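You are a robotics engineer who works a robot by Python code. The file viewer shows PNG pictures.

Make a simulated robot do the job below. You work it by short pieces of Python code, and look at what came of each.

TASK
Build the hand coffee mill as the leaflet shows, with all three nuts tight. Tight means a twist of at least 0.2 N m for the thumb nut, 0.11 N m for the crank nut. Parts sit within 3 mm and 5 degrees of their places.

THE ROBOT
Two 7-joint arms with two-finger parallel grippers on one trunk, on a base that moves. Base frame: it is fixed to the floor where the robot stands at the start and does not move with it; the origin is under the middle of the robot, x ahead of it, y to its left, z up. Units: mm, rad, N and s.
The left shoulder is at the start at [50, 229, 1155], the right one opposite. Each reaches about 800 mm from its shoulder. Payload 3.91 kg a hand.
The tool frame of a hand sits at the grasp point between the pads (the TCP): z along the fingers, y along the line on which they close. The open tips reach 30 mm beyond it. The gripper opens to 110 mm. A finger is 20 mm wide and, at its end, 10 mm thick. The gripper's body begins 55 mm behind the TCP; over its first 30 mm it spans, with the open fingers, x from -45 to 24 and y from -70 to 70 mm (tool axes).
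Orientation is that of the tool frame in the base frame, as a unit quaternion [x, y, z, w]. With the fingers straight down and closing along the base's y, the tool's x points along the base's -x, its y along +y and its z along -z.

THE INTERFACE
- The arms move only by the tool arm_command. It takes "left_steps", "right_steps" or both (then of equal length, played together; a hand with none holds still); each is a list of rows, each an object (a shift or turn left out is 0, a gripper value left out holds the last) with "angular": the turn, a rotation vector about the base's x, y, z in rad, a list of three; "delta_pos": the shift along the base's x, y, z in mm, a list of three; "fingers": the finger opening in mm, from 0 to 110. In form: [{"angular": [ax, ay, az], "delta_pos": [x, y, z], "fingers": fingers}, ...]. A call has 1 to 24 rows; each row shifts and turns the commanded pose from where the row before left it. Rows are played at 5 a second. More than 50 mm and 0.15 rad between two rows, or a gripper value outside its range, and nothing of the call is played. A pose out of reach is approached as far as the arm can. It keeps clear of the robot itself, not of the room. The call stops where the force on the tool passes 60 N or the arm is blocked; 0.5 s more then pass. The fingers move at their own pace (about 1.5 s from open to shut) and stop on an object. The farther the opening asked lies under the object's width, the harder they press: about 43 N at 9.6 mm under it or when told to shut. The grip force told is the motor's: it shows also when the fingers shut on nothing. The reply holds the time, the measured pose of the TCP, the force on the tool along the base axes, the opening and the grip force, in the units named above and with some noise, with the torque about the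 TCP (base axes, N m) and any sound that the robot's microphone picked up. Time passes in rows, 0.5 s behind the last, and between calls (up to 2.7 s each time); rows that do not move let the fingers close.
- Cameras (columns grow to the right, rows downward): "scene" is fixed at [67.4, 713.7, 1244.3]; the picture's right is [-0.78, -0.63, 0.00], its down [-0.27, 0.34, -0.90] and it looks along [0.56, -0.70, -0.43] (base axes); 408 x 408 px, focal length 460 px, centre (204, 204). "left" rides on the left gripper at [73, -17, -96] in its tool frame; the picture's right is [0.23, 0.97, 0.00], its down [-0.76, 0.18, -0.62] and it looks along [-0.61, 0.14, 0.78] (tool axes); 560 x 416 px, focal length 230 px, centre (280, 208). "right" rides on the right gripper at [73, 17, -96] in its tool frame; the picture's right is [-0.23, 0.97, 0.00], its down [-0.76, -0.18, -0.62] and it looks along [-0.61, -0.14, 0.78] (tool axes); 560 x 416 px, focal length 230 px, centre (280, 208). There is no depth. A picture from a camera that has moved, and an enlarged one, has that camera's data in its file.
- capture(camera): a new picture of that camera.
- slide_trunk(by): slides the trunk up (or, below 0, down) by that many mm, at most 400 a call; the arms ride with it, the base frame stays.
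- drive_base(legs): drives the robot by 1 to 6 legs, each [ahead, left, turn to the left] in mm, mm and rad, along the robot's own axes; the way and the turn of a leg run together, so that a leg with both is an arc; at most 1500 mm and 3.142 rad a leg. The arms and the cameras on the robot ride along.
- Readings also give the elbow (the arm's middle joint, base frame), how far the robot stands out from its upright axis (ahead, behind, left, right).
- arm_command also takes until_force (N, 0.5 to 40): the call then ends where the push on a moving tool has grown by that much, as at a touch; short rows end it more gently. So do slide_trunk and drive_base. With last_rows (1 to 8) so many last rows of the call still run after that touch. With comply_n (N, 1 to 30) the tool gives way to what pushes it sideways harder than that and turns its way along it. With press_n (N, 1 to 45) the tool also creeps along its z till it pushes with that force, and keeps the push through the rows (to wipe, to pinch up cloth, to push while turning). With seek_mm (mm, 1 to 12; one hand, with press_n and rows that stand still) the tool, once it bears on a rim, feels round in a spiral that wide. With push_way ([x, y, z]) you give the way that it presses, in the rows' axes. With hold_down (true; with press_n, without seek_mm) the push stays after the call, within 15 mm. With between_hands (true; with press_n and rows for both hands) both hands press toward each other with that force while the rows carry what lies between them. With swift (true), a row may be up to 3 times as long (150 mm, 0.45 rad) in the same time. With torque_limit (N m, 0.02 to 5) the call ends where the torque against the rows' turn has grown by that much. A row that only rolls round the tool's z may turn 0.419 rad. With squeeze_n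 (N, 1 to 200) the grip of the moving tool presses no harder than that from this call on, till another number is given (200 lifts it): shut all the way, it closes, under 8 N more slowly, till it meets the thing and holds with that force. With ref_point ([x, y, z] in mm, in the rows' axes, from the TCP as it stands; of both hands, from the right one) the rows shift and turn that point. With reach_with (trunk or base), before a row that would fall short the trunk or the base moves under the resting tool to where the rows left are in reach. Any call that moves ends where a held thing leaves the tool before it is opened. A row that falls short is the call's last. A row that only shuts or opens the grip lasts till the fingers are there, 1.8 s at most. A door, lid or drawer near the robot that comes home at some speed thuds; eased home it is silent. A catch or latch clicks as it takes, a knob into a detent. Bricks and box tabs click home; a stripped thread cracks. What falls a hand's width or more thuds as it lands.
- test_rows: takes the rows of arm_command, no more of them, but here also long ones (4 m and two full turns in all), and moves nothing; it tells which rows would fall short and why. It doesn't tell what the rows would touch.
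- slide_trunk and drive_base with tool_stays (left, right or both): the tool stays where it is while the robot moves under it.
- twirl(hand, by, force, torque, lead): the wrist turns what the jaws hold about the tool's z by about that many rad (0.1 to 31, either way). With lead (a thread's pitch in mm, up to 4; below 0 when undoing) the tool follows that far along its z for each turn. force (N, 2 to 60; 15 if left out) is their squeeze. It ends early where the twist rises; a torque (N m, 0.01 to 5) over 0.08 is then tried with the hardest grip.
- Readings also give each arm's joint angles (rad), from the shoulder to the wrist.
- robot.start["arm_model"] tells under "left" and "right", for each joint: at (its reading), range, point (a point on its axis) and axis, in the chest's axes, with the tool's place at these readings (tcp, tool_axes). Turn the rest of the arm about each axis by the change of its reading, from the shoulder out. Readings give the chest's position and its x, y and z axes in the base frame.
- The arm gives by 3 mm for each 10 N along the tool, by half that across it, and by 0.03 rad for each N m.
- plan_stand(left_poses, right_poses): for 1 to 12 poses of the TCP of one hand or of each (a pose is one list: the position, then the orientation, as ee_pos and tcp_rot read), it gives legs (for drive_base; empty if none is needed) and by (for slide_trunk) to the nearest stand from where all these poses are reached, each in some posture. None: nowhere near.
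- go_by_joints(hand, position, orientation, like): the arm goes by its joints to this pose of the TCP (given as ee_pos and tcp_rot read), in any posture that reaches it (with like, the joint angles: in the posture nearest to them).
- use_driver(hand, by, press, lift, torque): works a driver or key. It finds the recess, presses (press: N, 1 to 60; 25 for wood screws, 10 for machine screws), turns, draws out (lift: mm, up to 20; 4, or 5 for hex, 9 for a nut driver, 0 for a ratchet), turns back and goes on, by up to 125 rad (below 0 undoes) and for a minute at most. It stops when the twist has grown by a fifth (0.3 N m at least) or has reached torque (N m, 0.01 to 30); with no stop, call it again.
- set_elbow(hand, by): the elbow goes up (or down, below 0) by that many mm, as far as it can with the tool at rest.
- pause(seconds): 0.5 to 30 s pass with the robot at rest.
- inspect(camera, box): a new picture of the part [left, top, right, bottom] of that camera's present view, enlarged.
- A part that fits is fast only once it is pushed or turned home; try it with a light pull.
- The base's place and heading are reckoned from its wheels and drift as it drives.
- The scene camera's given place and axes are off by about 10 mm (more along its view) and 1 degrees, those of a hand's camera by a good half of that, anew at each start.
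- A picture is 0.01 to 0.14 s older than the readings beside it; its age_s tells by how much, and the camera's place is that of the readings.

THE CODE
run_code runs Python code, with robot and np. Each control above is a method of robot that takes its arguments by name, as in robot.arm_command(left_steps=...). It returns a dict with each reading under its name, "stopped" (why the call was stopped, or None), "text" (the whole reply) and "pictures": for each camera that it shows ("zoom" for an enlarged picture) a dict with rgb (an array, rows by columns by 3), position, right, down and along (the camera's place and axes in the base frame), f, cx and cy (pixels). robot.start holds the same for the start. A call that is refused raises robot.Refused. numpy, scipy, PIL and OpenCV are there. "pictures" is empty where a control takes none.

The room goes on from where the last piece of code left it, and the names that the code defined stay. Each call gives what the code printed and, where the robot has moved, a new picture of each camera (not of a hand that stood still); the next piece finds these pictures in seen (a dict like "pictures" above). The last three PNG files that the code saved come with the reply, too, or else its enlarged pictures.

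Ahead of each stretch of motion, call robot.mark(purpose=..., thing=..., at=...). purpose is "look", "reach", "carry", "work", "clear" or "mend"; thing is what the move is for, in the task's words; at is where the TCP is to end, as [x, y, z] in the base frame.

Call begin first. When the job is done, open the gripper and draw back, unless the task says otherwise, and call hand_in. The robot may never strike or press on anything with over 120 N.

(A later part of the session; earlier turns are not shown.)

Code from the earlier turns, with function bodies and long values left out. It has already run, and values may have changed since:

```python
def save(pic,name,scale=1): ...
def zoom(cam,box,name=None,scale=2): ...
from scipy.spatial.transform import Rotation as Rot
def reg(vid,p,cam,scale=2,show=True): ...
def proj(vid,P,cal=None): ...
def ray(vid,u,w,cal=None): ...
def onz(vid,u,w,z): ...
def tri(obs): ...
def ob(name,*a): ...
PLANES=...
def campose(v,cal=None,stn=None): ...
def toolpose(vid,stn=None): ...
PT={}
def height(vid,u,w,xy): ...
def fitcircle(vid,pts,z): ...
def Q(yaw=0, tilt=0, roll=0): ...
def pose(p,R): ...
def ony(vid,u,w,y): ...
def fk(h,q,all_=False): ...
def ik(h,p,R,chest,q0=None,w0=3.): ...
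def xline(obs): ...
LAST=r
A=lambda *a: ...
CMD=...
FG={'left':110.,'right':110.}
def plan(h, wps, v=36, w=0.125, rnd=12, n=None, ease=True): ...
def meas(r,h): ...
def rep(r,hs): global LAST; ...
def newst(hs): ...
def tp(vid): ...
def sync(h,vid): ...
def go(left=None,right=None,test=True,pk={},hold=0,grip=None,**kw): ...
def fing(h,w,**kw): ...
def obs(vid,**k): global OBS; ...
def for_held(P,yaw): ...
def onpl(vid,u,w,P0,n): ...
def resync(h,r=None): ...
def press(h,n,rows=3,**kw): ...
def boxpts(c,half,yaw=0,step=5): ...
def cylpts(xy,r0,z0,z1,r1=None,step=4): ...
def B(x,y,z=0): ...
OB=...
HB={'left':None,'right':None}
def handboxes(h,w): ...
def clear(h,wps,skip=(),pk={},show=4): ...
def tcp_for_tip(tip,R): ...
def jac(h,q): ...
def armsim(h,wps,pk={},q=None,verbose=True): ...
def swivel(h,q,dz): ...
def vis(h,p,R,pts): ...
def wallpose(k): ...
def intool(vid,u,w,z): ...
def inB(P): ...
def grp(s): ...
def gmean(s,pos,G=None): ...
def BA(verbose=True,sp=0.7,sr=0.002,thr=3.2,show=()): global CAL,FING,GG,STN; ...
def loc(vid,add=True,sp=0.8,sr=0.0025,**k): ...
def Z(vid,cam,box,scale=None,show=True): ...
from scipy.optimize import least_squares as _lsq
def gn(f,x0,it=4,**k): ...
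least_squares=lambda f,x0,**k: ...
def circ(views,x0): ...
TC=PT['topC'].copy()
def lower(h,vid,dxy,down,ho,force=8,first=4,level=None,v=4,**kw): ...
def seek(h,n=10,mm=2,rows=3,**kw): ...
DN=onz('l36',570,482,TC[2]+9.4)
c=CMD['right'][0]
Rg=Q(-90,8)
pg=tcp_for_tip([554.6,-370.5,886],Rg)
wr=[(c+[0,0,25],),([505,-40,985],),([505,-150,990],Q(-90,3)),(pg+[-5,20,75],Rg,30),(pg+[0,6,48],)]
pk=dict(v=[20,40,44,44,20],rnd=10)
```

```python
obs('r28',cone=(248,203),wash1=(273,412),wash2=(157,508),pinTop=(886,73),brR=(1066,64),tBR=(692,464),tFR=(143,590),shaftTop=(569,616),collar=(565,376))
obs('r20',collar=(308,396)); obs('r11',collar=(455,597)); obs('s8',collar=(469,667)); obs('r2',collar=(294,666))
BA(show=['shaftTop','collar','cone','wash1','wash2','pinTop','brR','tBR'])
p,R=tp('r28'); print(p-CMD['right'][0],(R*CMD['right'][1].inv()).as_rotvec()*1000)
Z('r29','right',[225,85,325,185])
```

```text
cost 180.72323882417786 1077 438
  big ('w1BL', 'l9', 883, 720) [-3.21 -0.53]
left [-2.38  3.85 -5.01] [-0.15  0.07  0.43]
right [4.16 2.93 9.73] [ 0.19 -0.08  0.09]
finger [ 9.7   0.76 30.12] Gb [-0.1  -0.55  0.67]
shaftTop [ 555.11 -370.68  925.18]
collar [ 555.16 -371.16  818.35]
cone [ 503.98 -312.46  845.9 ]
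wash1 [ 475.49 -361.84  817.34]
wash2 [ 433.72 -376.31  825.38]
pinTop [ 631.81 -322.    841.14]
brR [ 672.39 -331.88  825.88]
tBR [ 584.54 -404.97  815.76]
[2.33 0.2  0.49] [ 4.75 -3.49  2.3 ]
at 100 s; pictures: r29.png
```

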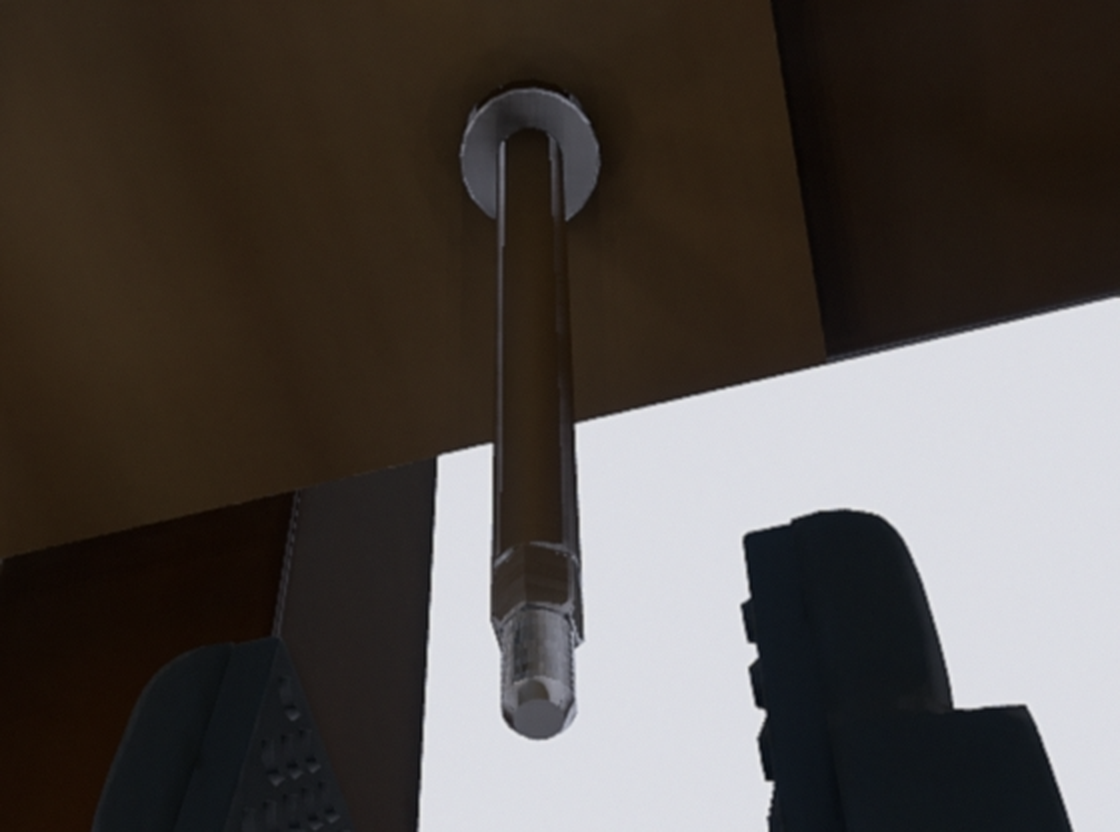

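```python
sync('right','r28')
pg=tcp_for_tip([555.15,-371,886],Rg)
r=go(right=[(pg,Rg,20)],pk=dict(v=16),hold=1,grip=0)
Z('r30','right',[140,0,400,230])
print([(n,proj('r30',PT[n])) for n in ('collar','tBR','cone','wash1','wash2','pinTop','brR')])
```

```text
sync [2.33 0.2  0.49] [ 4.75 -3.49  2.3 ]
right p [ 552.9 -366.8  914.8] dp [-2.25  0.02 -0.91] dR [-1.98 -8.67 -2.23] F [1.1, -0.1, 0.1] M [0.01, -0.04, -0.02] w 6.8 g 43.5 
   q [ 1.11  1.49 -1.24  1.58 -1.75  1.45 -1.47] el [250.2, -344.2, 1144.5]
t 102.3 stopped None chest [159.8, 188.4, 1155.9] ["right joints allow a turn about the tool's z of: [4.363, -1.396]"]
[('collar', array([569.75, 425.42])), ('tBR', array([720.84, 523.31])), ('cone', array([153.33, 222.12])), ('wash1', array([214.02, 469.09])), ('wash2', array([ 77.21, 582.49])), ('pinTop', array([1002.91,   45.62])), ('brR', array([1224.83,   35.23]))]
at 102 s; pictures: scene, right, r30.png
```

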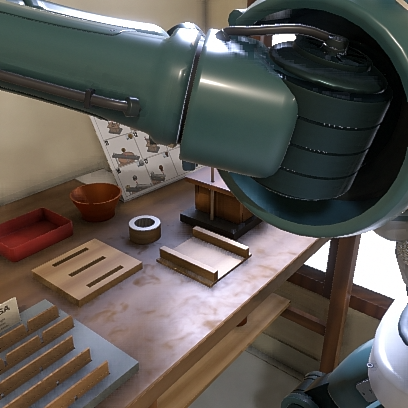

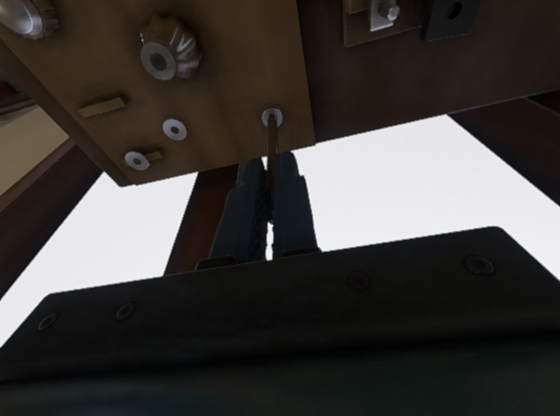

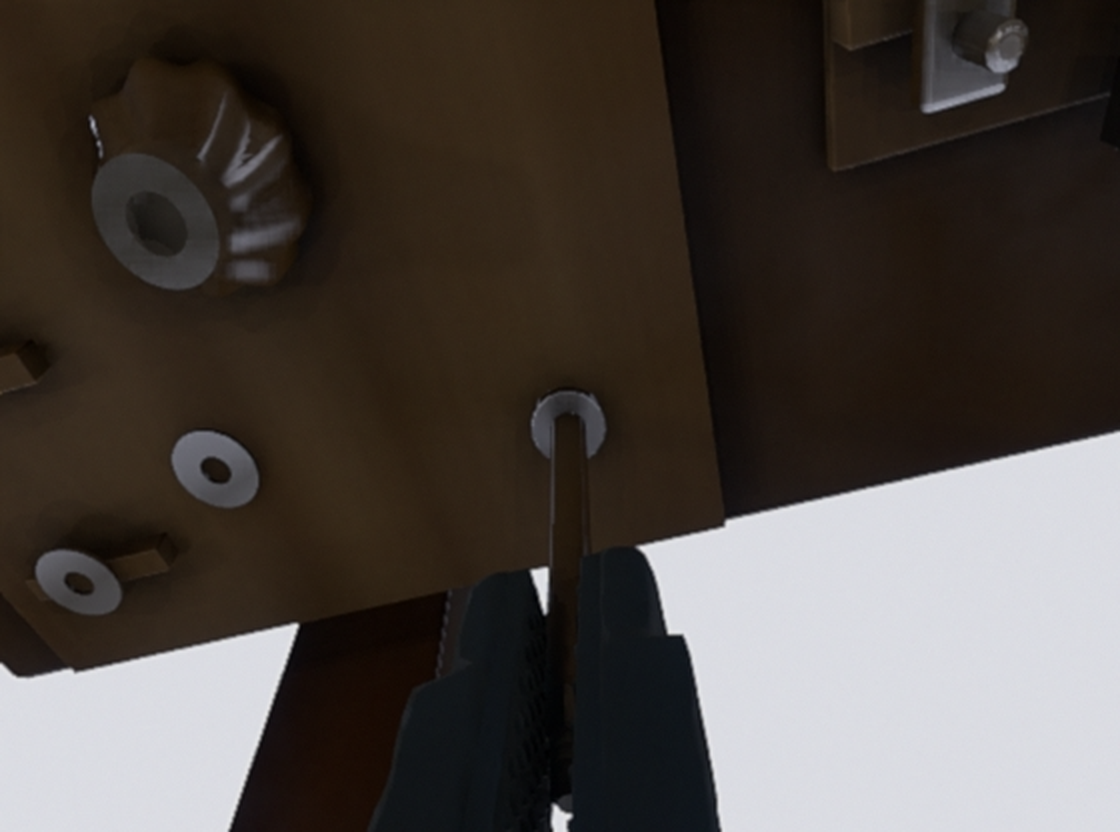

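```python
p,R=loc('r30',cone=(155,222),wash1=(216,469),wash2=(79,582),pinTop=(1009,46),tBR=(724,525),tFR=(75,671))
sync('right','r30'); c,R=CMD['right']
col=onz('r30',568.5,426,PT['collar'][2]); ho=R.inv().apply(col-c); print(col,ho)
sax=R.inv().apply([0,0,1.]); sax[1]=0; sax/=np.linalg.norm(sax); print(sax)   # shaft axis in the tool
OB.pop('shaft'); HB['right']=(ho+45*sax,A(8,8,60),R.inv(),7)
def upright(R,ax):
    a=R.apply(ax); k=np.cross(a,[0,0,1.]); return Rot.from_rotvec(k)*R
Rt=upright(Q(-90,8),sax); pt=DN+[0,0,2.7]-Rt.apply(ho); print(pt)
wr=[(c+[0,0,28],),(c+[-10,50,95],Rt),([505,-110,1050],),([515,-20,1050],),(pt+[0,0,36],),(pt+[0,0,22],)]
pk=dict(v=[16,40,44,40,26,12],rnd=10)
clear('right',wr,pk=pk); armsim('right',wr,pk=pk)
robot.mark(purpose='carry',thing='shaft',at=pt.tolist())
r=go(right=wr,pk=pk)
Z('r31','right',[200,40,350,190]); newst(['left']); Z('l37','left',[130,120,270,224])
```

```text
loc [-0.25  0.02 -0.5 ] [0.28 2.05 0.08] res {}
 tool [ 553.27 -367.63  914.59] vs cmd [-1.88 -0.81 -1.12] [-2.03 -6.22  0.79]
sync [-1.88 -0.81 -1.12] [-2.03 -6.22  0.79]
[ 554.31 -370.93  818.35] [10.32  0.44 95.74]
[-0.14  0.   -0.99]
[ 552.73   11.2  1008.17]
right 16 rows; tray/held 0@0, table/held 4@0, bush/held 10@15, top/held 20@15, wall/body2 21@1, rodR/held 32@11
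right q end [ 1.41  0.72 -1.17  2.03 -1.59  2.02 -0.3 ] elbow end [ 453.15 -231.22 1125.14] min y [ 248.61 -348.77 1150.63] joint margin [ 1.53  1.06  1.33  0.3   1.11 -0.04  1.53]
right p [ 551.5   12.1 1030.9] dp [-1.23  0.9   0.73] dR [ 2.98  5.14 -7.45] F [0.4, -0.2, -0.4] M [0.02, 0.01, -0.01] w 6.7 g 43.5 
   q [ 1.74  0.77 -1.55  2.02 -1.44  1.77 -0.31] el [441.1, -240.6, 1194.2]
t 105.9 stopped None chest [158.6, 190.1, 1154.0] ["right joints allow a turn about the tool's z of: [3.316, -2.618]"]
at 106 s; pictures: scene, right, r31.png, l37.png
```

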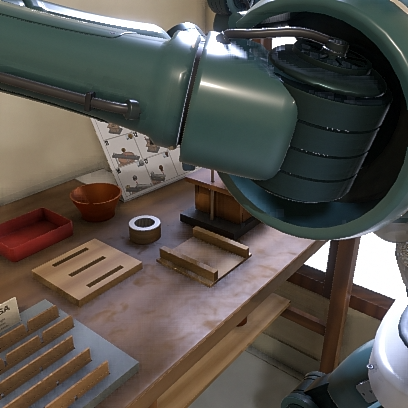

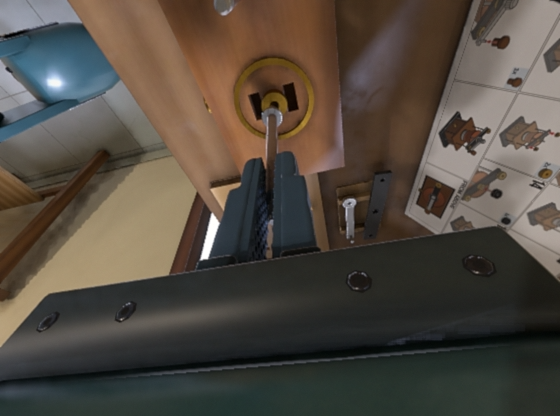

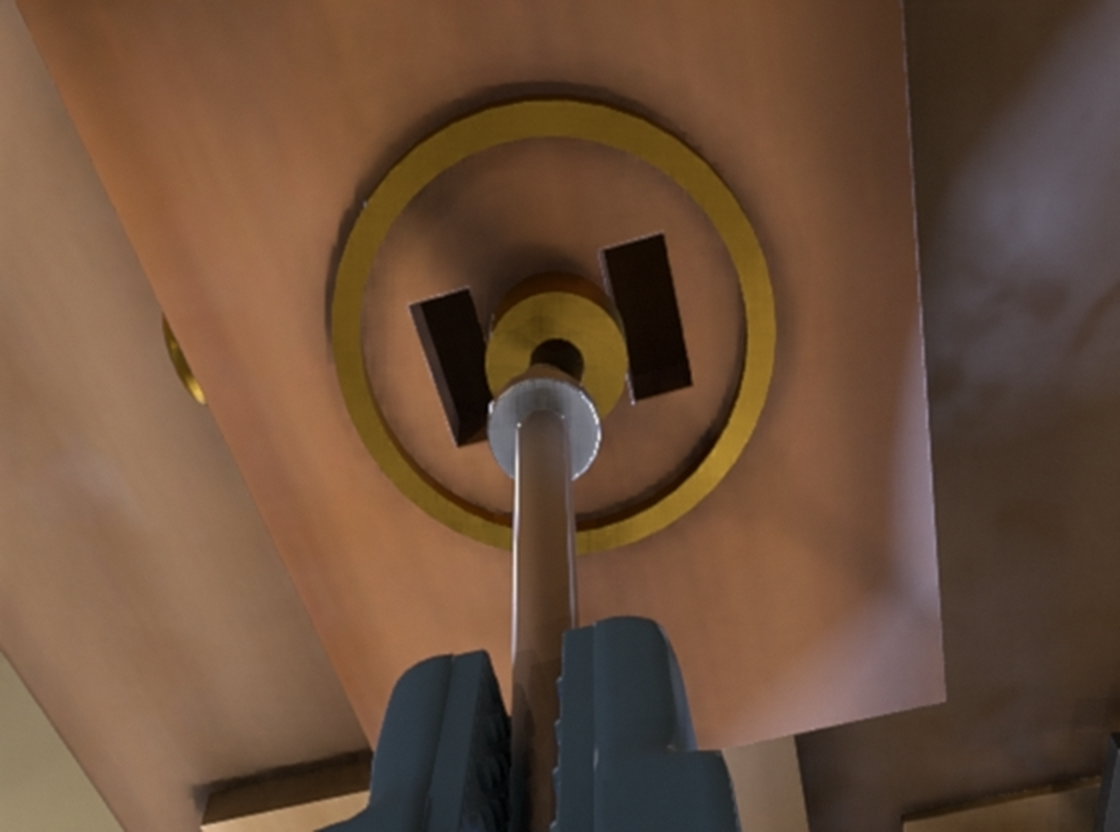

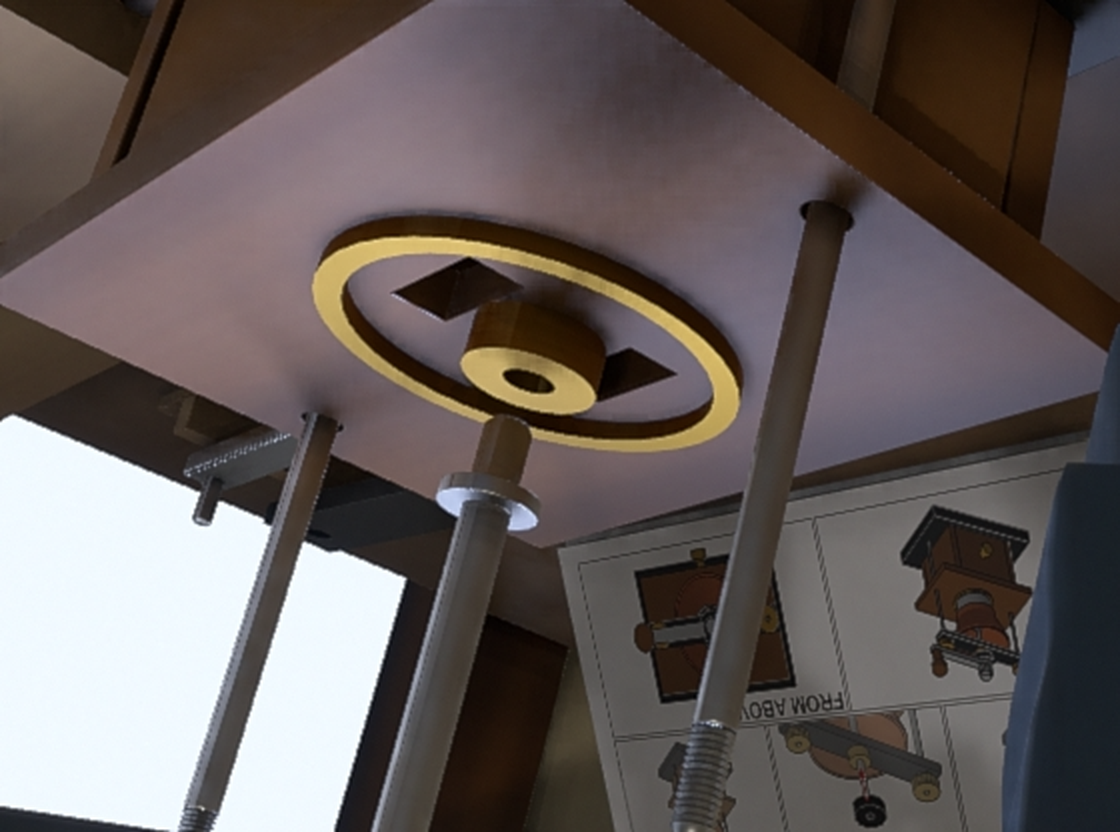

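```python
def rel(items,z,dz=None):
    T=[onz(v,*a,z) for v,a,b in items]
    def f(d):
        r=np.concatenate([proj(v,t+d)-b for (v,a,b),t in zip(items,T)])
        return r if dz is None else np.r_[r,(d[2]-dz[0])/dz[1]]
    s=_lsq(f,A(0,0,10)); print('rel',s.x,'res',s.fun,'targets',T); return s.x
d1=rel([('r31',(557,363),(545,433)),('l37',(529,381),(487,508))],909.2)
d2=rel([('r31',(557,363),(547,388)),('l37',(529,381),(508,429))],909.2)
p,R=tp('r31'); print(p+R.apply(ho),R.apply(sax), onz('r31',545,433,(p+R.apply(ho))[2]))
```

```text
rel [-1.75  0.77 24.79] res [ 0.36 -0.43 -0.63  0.08] targets [array([553.53,   7.6 , 909.2 ]), array([553.15,   7.37, 909.2 ])]
rel [-1.55  0.69 10.05] res [-0.54  0.64  0.92 -0.09] targets [array([553.53,   7.6 , 909.2 ]), array([553.15,   7.37, 909.2 ])]
[551.87   8.7  934.31] [ 0.01 -0.    1.  ] [551.75   8.47 934.31]
at 106 s; pictures: none, as the robot has not moved
```

```python
sync('right','r31'); c,R=CMD['right']
r=go(right=[(c+[1.6,-0.7,-8],)],pk=dict(v=4))
Z('r32','right',[225,70,325,144]); Z('l38','left',[150,140,240,207])
```

```text
sync [-0.71  0.64  0.39] [ 1.66  5.83 -7.74]
right p [ 554.5   11.7 1024.3] dp [0.88 0.56 1.75] dR [ 1.32 -0.7   0.29] F [0.5, 0.1, -0.6] M [-0.02, 0.02, 0.01] w 6.7 g 42.6 
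   q [ 1.73  0.77 -1.56  2.02 -1.46  1.76 -0.31] el [443.9, -240.6, 1188.5]
t 107.0 stopped None chest [158.6, 190.1, 1154.0] ["right joints allow a turn about the tool's z of: [3.316, -2.618]"]
at 107 s; pictures: scene, right, r32.png, l38.png
```

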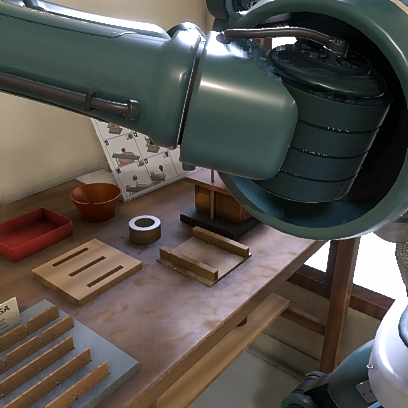

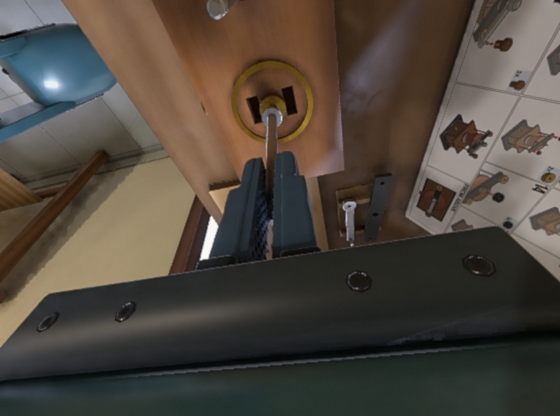

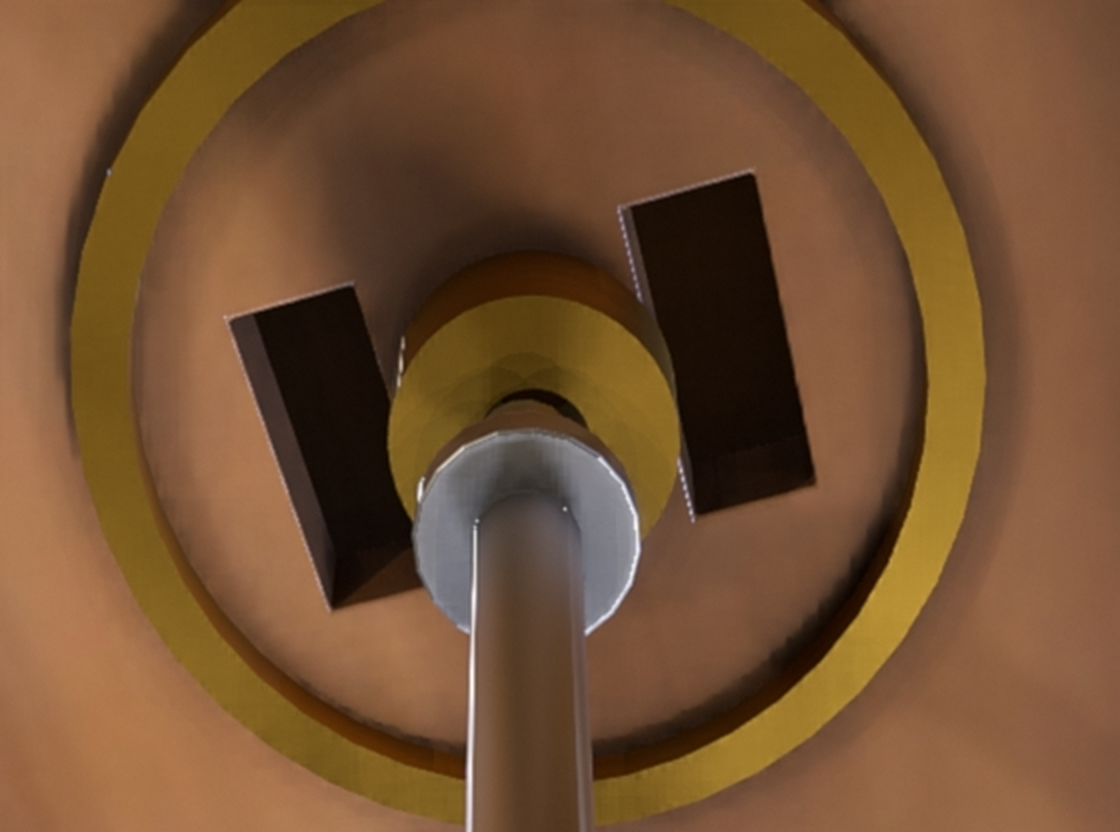

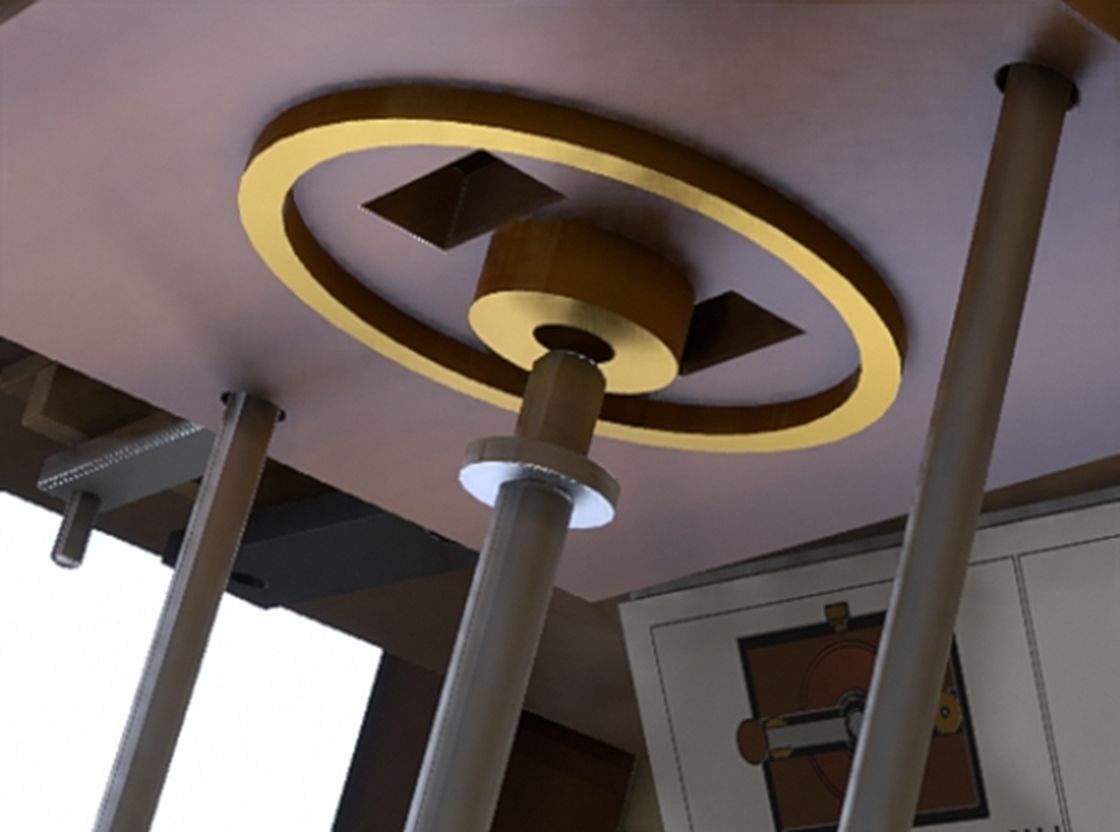

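```python
d1=rel([('r32',(534,440),(527,544)),('l38',(574,343),(537,495))],909.2)
c,R=CMD['right']; z0=LAST['right_ee_pos'][2]
dxy=-d1[:2]*0.8
r=go(right=[(c+[dxy[0],dxy[1],-2],),(c+[dxy[0],dxy[1],-19],)],pk=dict(v=[1.5,3.5],rnd=0),until_force=6)
print('sank',z0-r['right_ee_pos'][2]); 
if r['stopped']: resync('right')
Z('l39','left',[150,140,240,207])
```

```text
rel [-0.26  0.89 18.82] res [ 1.06 -1.31 -2.5   0.32] targets [array([554.55,   9.4 , 909.2 ]), array([553.19,   7.37, 909.2 ])]
right p [ 553.9   11.6 1007.6] dp [0.08 1.17 4.05] dR [ 1.32 -0.7   0.29] F [-0.5, 0.5, 0.8] M [-0.02, 0.0, 0.01] w 6.7 g 43.1 
   q [ 1.7   0.77 -1.58  2.03 -1.49  1.74 -0.31] el [443.5, -241.9, 1183.5]
t 109.1 stopped stopped in row 8 (right hand): the force on the tool changed by as much as was asked; the commanded pose now lies on the row's line, as far along as the tool got chest [158.5, 190.1, 1154.0] ["right joints allow a turn about the tool's z of: [3.316, -2.618]", "stopped in row 8 (right hand): the force on the tool changed by as much as was asked; the commanded pose now lies on the row's line, as far along as the tool got"]
sank 16.699999999999932
at 109 s; pictures: scene, right, l39.png
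```

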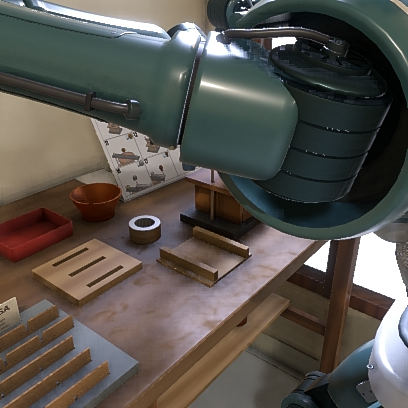

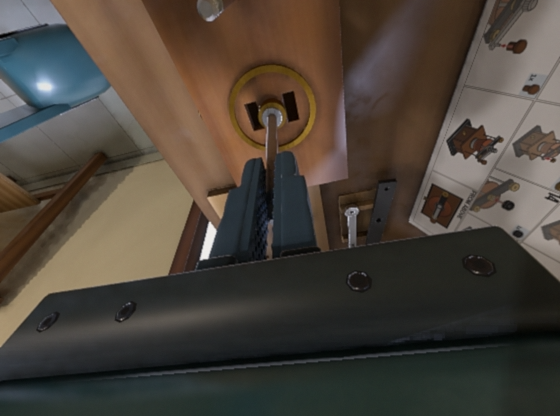

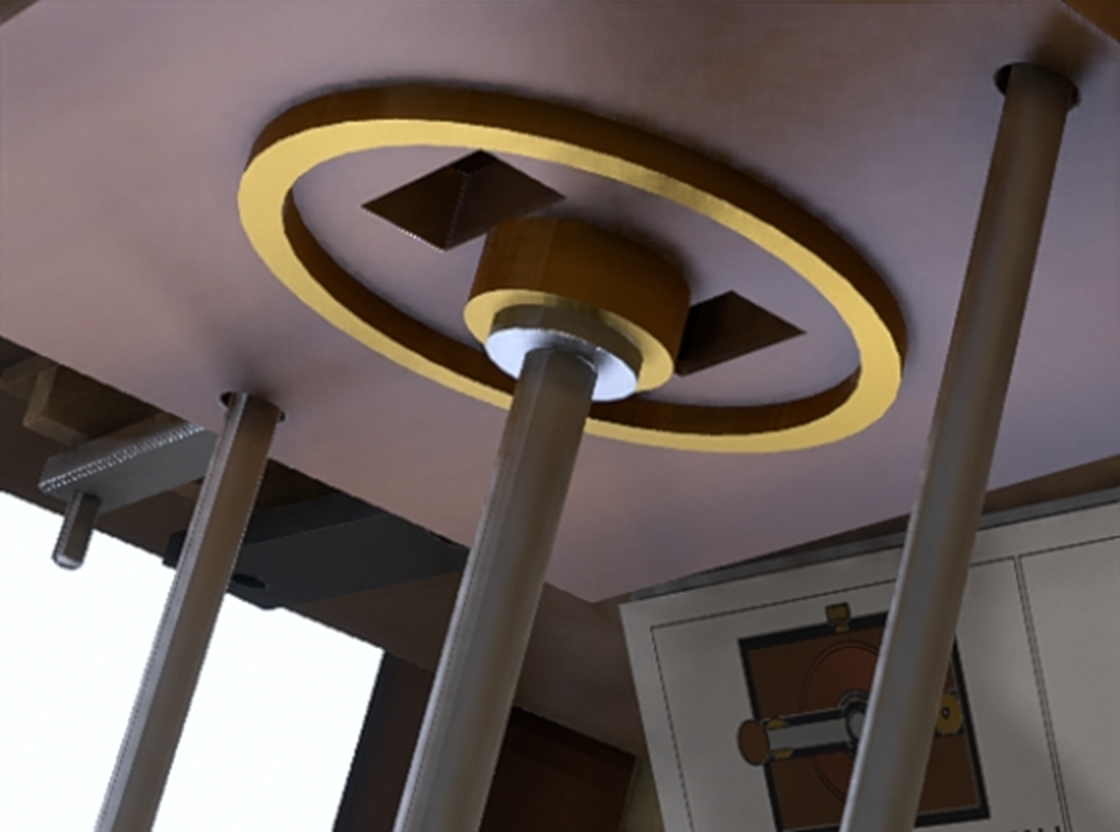

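```python
HB['right']=None
OB['shaft']=np.vstack([cylpts([553.1,7.6],4,909,1019),cylpts([553.1,7.6],8,909,912)])
OB['knob']=cylpts([503,-255],15,816,853); OB['small']=cylpts(PT['cone'],16,816,838,12)
c=CMD['right'][0]; FG['right']=28
Rg=Q(-90,15); pg=tcp_for_tip(PT['cone']+[0,0,-7],Rg); print(pg)
wr=[(c+[0,0,30],),(c+[-2,-22,56],),([520,-130,1040],Q(-90,11)),(pg+[0,12,70],Rg,32),(pg+[0,3,22],)]
pk=dict(v=[20,30,44,44,20],rnd=8)
clear('right',wr,pk=pk); armsim('right',wr,pk=pk)
robot.mark(purpose='clear',thing='shaft',at=(c+[0,0,45]).tolist())
r=fing('right',28)
robot.mark(purpose='reach',thing='cone burr',at=pg.tolist())
r=go(right=wr,pk=pk)
Z('r33','right',[140,20,400,230]); newst(['left']); Z('l40','left',[120,130,280,249])
print([(n,proj('r33',PT[n])) for n in ('cone','wash1','wash2','tBR','pinTop','tFR')])
```

```text
[ 503.98 -304.69  867.88]
right 14 rows; shaft/fin-1 10@0, small/tip1 22@13, rodR/tip1 26@4, knob/tip-1 33@13, nuts/tip-1 35@13, tray/tip1 43@13
right q end [ 1.52  1.57 -1.79  1.97 -1.92  1.43 -1.12] elbow end [ 227.34 -348.93 1148.75] min y [ 222.37 -349.23 1151.41] joint margin [1.17 0.98 0.78 0.35 0.94 0.14 1.87]
right p [ 553.9   11.6 1007.5] dp [ 0.   0.  -0.1] dR [ 1.32 -0.7   0.29] F [0.4, 0.5, -0.8] M [0.0, 0.01, 0.03] w 28.8 g 0.2 
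   q [ 1.7   0.77 -1.58  2.03 -1.49  1.74 -0.31] el [443.5, -241.9, 1183.5]
t 109.9 stopped None chest [158.5, 190.1, 1154.0] ["right joints allow a turn about the tool's z of: [3.316, -2.618]"]
right p [ 504.4 -303.7  889.7] dp [ 0.42 -2.01 -0.18] dR [-0.59  4.21 -0.55] F [-0.2, 0.0, -0.3] M [0.02, -0.01, 0.03] w 32.6 g 0.1 
   q [ 1.49  1.56 -1.76  1.95 -1.92  1.43 -1.12] el [231.1, -349.2, 1153.1]
t 113.1 stopped None chest [160.3, 189.6, 1156.2] ["right joints allow a turn about the tool's z of: [4.014, -1.745]"]
[('cone', array([559.06, 541.4 ])), ('wash1', array([488.7 , 647.95])), ('wash2', array([340.35, 745.75])), ('tBR', array([965.75, 674.2 ])), ('pinTop', array([1391.96,  392.61])), ('tFR', array([296.88, 796.37]))]
at 113 s; pictures: scene, right, r33.png, l40.png
```

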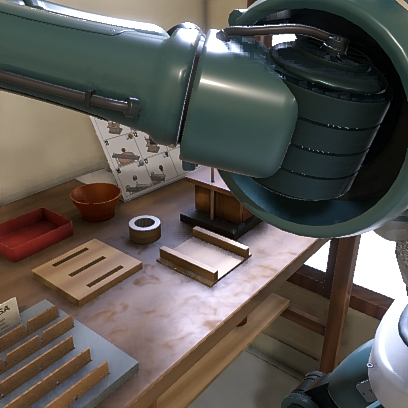

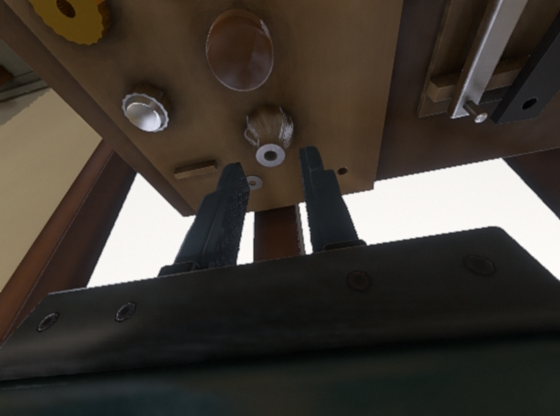

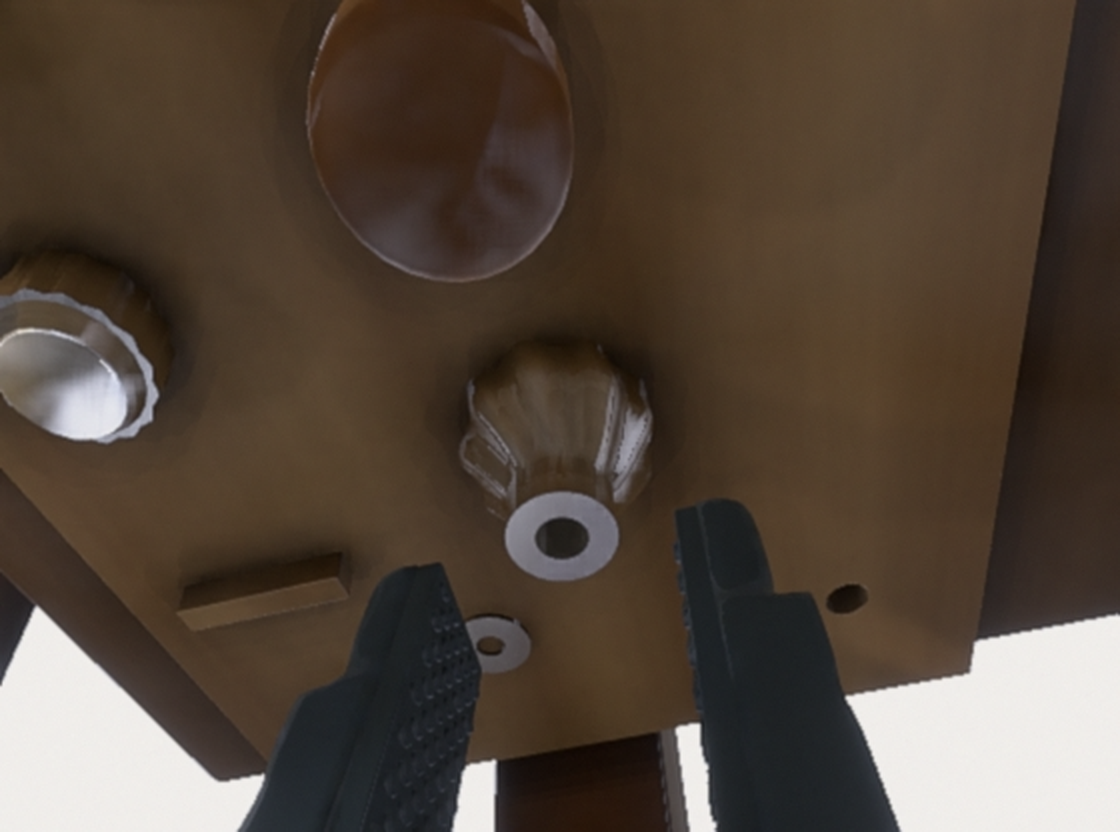

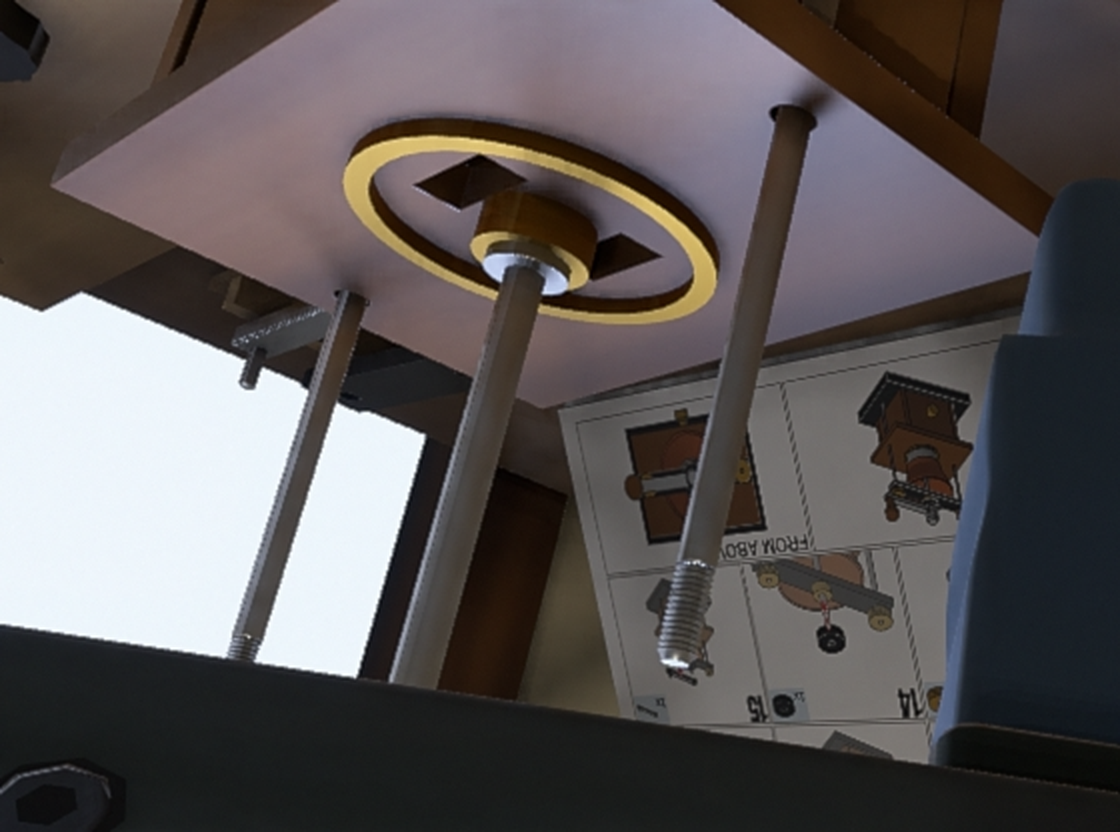

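```python
p,R=loc('r33',cone=(562,537),wash1=(490,645),tBR=(970,672))
sync('right','r33')
print(fitcircle('r33',[(505,537),(560,491),(619,537),(562,581)],PT['cone'][2]),fitcircle('r33',[(535,538),(561,517),(589,537),(562,559)],PT['cone'][2]))
r=go(right=[(pg,Rg,28)],pk=dict(v=10),hold=1,grip=5)
Z('r34','right',[140,20,400,230])
print([(n,proj('r34',PT[n])) for n in ('cone','wash1','wash2','tBR','pinTop','tFR')])
```

```text
loc [-0.47 -0.66 -0.05] [-0.42  0.98 -0.62] res {}
 tool [ 505.48 -303.52  889.5 ] vs cmd [ 1.49 -1.83 -0.38] [-3.7   4.53  2.2 ]
sync [ 1.49 -1.83 -0.38] [-3.7   4.53  2.2 ]
(array([ 503.99, -312.67]), np.float64(9.107522897049774), np.float64(0.0388367214780132)) (array([ 503.95, -312.71]), np.float64(4.290016335202654), np.float64(0.011709584904681769))
right p [ 502.5 -303.   868.8] dp [-1.48  1.69  0.92] dR [ 2.21 -1.4   0.18] F [0.3, -0.5, 0.5] M [-0.01, -0.02, 0.01] w 16.9 g 43.0 
   q [ 1.45  1.55 -1.79  1.94 -1.95  1.36 -1.1 ] el [230.4, -351.3, 1147.6]
t 114.9 stopped None chest [160.4, 189.6, 1156.2] ["right joints allow a turn about the tool's z of: [4.014, -1.745]"]
[('cone', array([583.88, 636.71])), ('wash1', array([500.02, 722.65])), ('wash2', array([341.49, 823.38])), ('tBR', array([1004.04,  741.46])), ('pinTop', array([1498.62,  474.77])), ('tFR', array([294.94, 867.38]))]
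at 115 s; pictures: scene, right, r34.png
```

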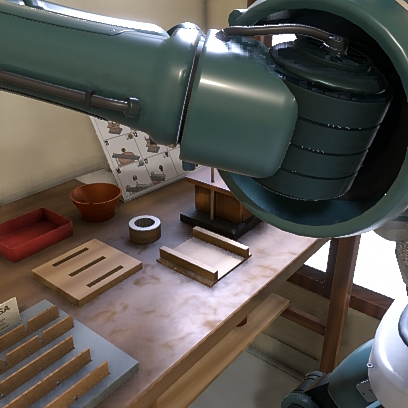

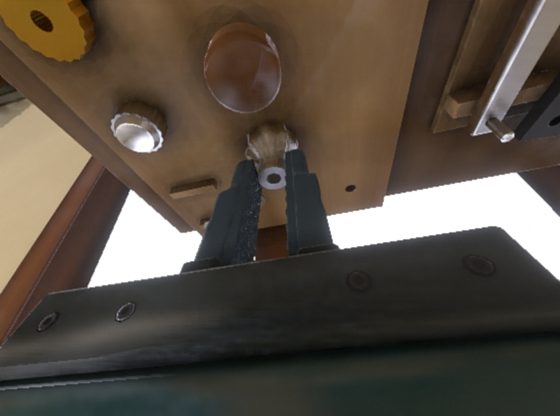

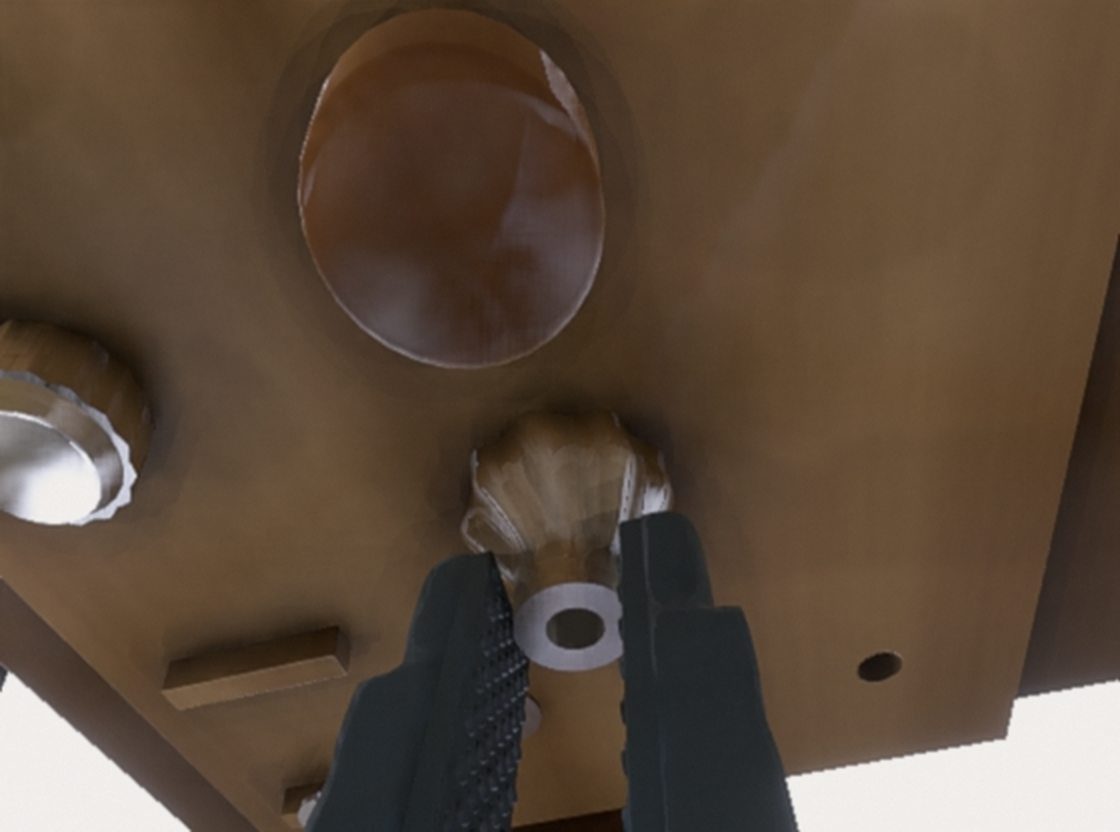

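```python
PT['trayhole']=onz('r33',847,598,PT['tBR'][2]); obs('r33',trayhole=(847,598)); PLANES['tray'].append('trayhole'); print(PT['trayhole'])
p,R=loc('r34',tBR=(1008,738),trayhole=(880,666))
sync('right','r34'); c,R=CMD['right']
top=onz('r34',575,628,PT['cone'][2]); print(top,PT['cone'],fitcircle('r34',[(546,629),(574,608),(604,628),(575,649)],PT['cone'][2]))
ho=R.inv().apply(top-c); sax=R.inv().apply([0,0,1.]); sax[1]=0; sax/=np.linalg.norm(sax); print(ho)
OB.pop('small'); HB['right']=(ho-15*sax,A(15,15,15),R.inv(),17)
Rt=upright(Q(-90,15),sax); SH=A(553.1,7.6,1018.7); pt=SH+[0,0,30.2]-Rt.apply(ho); print(pt)
wr=[(c+[0,0,45],),([515,-220,1010],Rt),([535,-90,1085],),(pt+[-2,-12,22],),(pt+[0,0,14],)]
pk=dict(v=[24,44,44,36,12],rnd=10)
clear('right',wr,pk=pk); armsim('right',wr,pk=pk)
robot.mark(purpose='carry',thing='cone burr',at=(pt+[0,0,-106]).tolist())
r=go(right=wr,pk=pk)
Z('r35','right',[190,40,370,200])
```

```text
[ 554.99 -370.74  815.76]
loc [-0.3  -0.69  0.31] [-0.88  0.62 -1.16] res {}
 tool [ 502.47 -303.22  868.6 ] vs cmd [-1.51  1.47  0.72] [-0.42 -3.86  2.33]
sync [-1.51  1.47  0.72] [-0.42 -3.86  2.33]
[ 502.62 -311.51  845.9 ] [ 503.98 -312.46  845.9 ] (array([ 502.58, -311.71]), np.float64(4.203473040016795), np.float64(0.001640121641426795))
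[-2.12  0.04 24.07]
[ 553.06   15.89 1071.6 ]
right 14 rows; tray/held 3@0, shaft/held 14@13, table/held 17@0, knob/held 23@2, nuts/tip-1 33@0, rodR/held 37@9
right q end [ 1.8   0.67 -1.47  1.95 -1.38  1.98 -0.28] elbow end [ 459.01 -215.44 1217.07] min y [ 225.55 -349.66 1153.1 ] joint margin [ 1.15  0.98  0.79  0.38  0.93 -0.    1.87]
right p [ 551.4   14.9 1086.3] dp [-1.66 -0.99  0.7 ] dR [ 4.22 -2.99 -1.03] F [0.3, -1.0, -0.8] M [0.0, 0.0, 0.0] w 16.9 g 43.3 
   q [ 2.09  0.66 -1.8   1.96 -1.25  1.76 -0.34] el [435.6, -213.8, 1278.9]
t 118.0 stopped None chest [159.0, 190.3, 1155.6] ["right joints allow a turn about the tool's z of: [3.665, -2.618]"]
at 118 s; pictures: scene, right, r35.png
```

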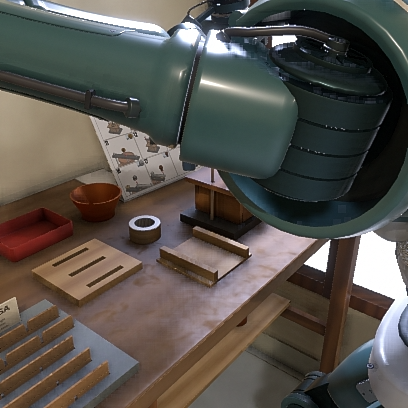

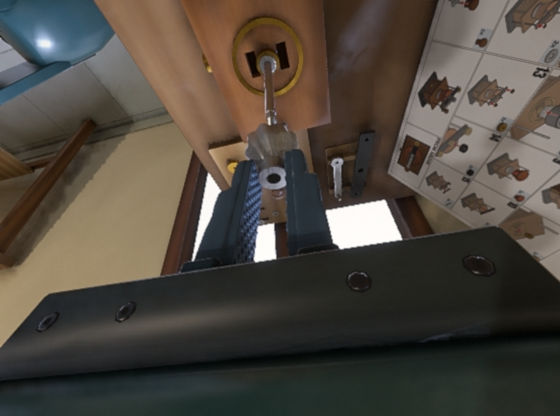

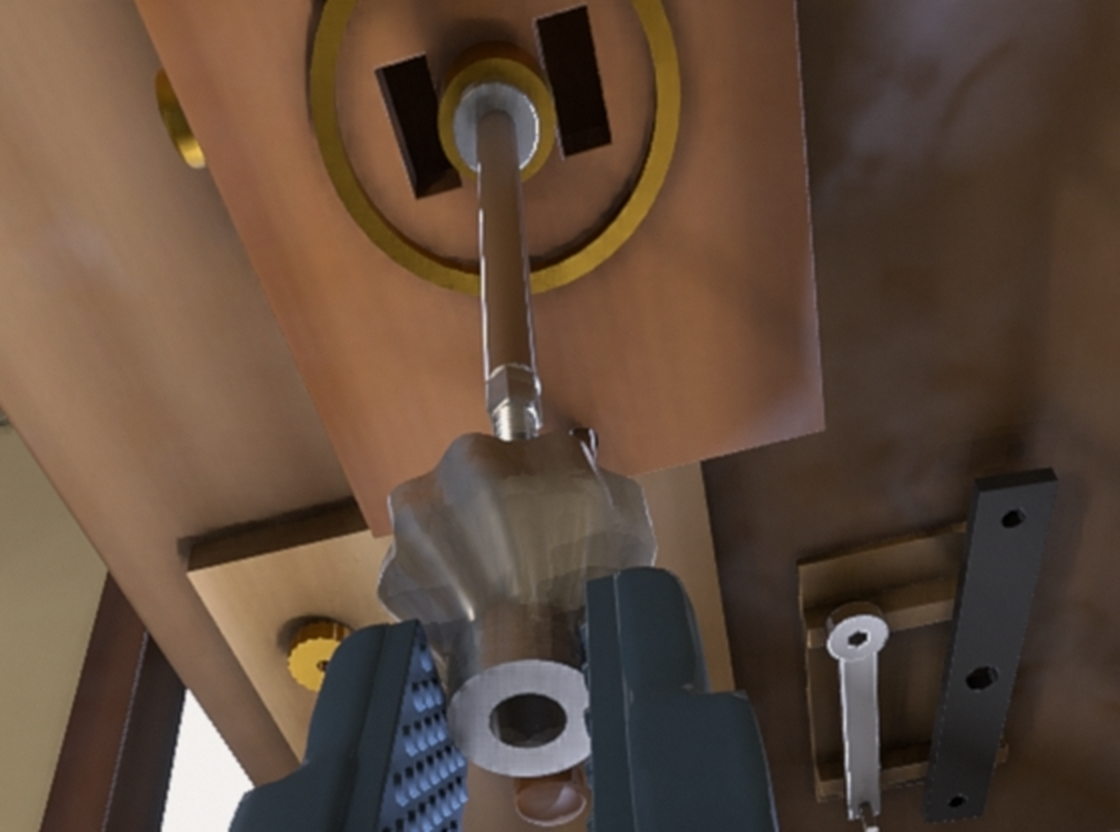

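```python
p,R=loc('r35',brL=(1014,518),brC=(982,678),brR=(957,801),crankH=(858,638),tFL=(188,571),nutA=(325,666))
print('collar',onz('r35',497,129,911.9),'hex top',onz('r35',515,412,1007.5),'hex low',onz('r35',512,384,1000.6))
top=p+R.apply(ho); print('cone top',top,onz('r35',528,720,top[2]),'bottom',top-30.2*R.apply(sax),R.apply(sax))
```

```text
loc [-0.25  0.21  0.34] [0.17 1.88 1.61] res {'brC': [2.3, -1.8]}
 tool [ 551.13   14.89 1086.75] vs cmd [-1.93 -1.    1.16] [ 2.15 -2.34  1.53]
collar [552.64   7.79 911.9 ] hex top [ 552.58    8.83 1007.5 ] hex low [ 552.44    8.95 1000.6 ]
cone top [ 551.24    6.65 1064.04] [ 551.25    6.66 1064.04] bottom [ 551.31    6.71 1033.84] [-0. -0.  1.]
at 118 s; pictures: none, as the robot has not moved
```

```python
sync('right','r35'); c,R=CMD['right']; z0=LAST['right_ee_pos'][2]
d=A(1.3,1.5,0)
r=go(right=[(c+d+[0,0,-9],),(c+d+[0,0,-40],),(c+d+[0.1,-0.3,-126],)],pk=dict(v=[4,4.5,7],rnd=0),until_force=4)
print('sank',z0-r['right_ee_pos'][2]); 
if r['stopped']: resync('right')
Z('r36','right',[190,40,370,200]); newst(['left']); Z('l41','left',[120,130,280,249])
```

```text
sync [-1.93 -1.    1.16] [ 2.15 -2.34  1.53]
right p [ 553.1   17.4 1059.4] dp [ 0.57  1.31 98.65] dR [ 1.89 -0.46 -1.16] F [0.3, -0.3, -0.2] M [-0.02, 0.0, -0.01] w 16.9 g 42.8 
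   q [ 2.04  0.65 -1.82  1.97 -1.3   1.71 -0.32] el [441.8, -213.9, 1268.9]
t 120.3 stopped stopped in row 9 (right hand): the force on the tool changed by as much as was asked; the commanded pose now lies on the row's line, as far along as the tool got chest [158.8, 190.3, 1155.5] ["right joints allow a turn about the tool's z of: [3.665, -2.618]", "stopped in row 9 (right hand): the force on the tool changed by as much as was asked; the commanded pose now lies on the row's line, as far along as the tool got"]
sank 26.899999999999864
at 120 s; pictures: scene, right, r36.png, l41.png
```

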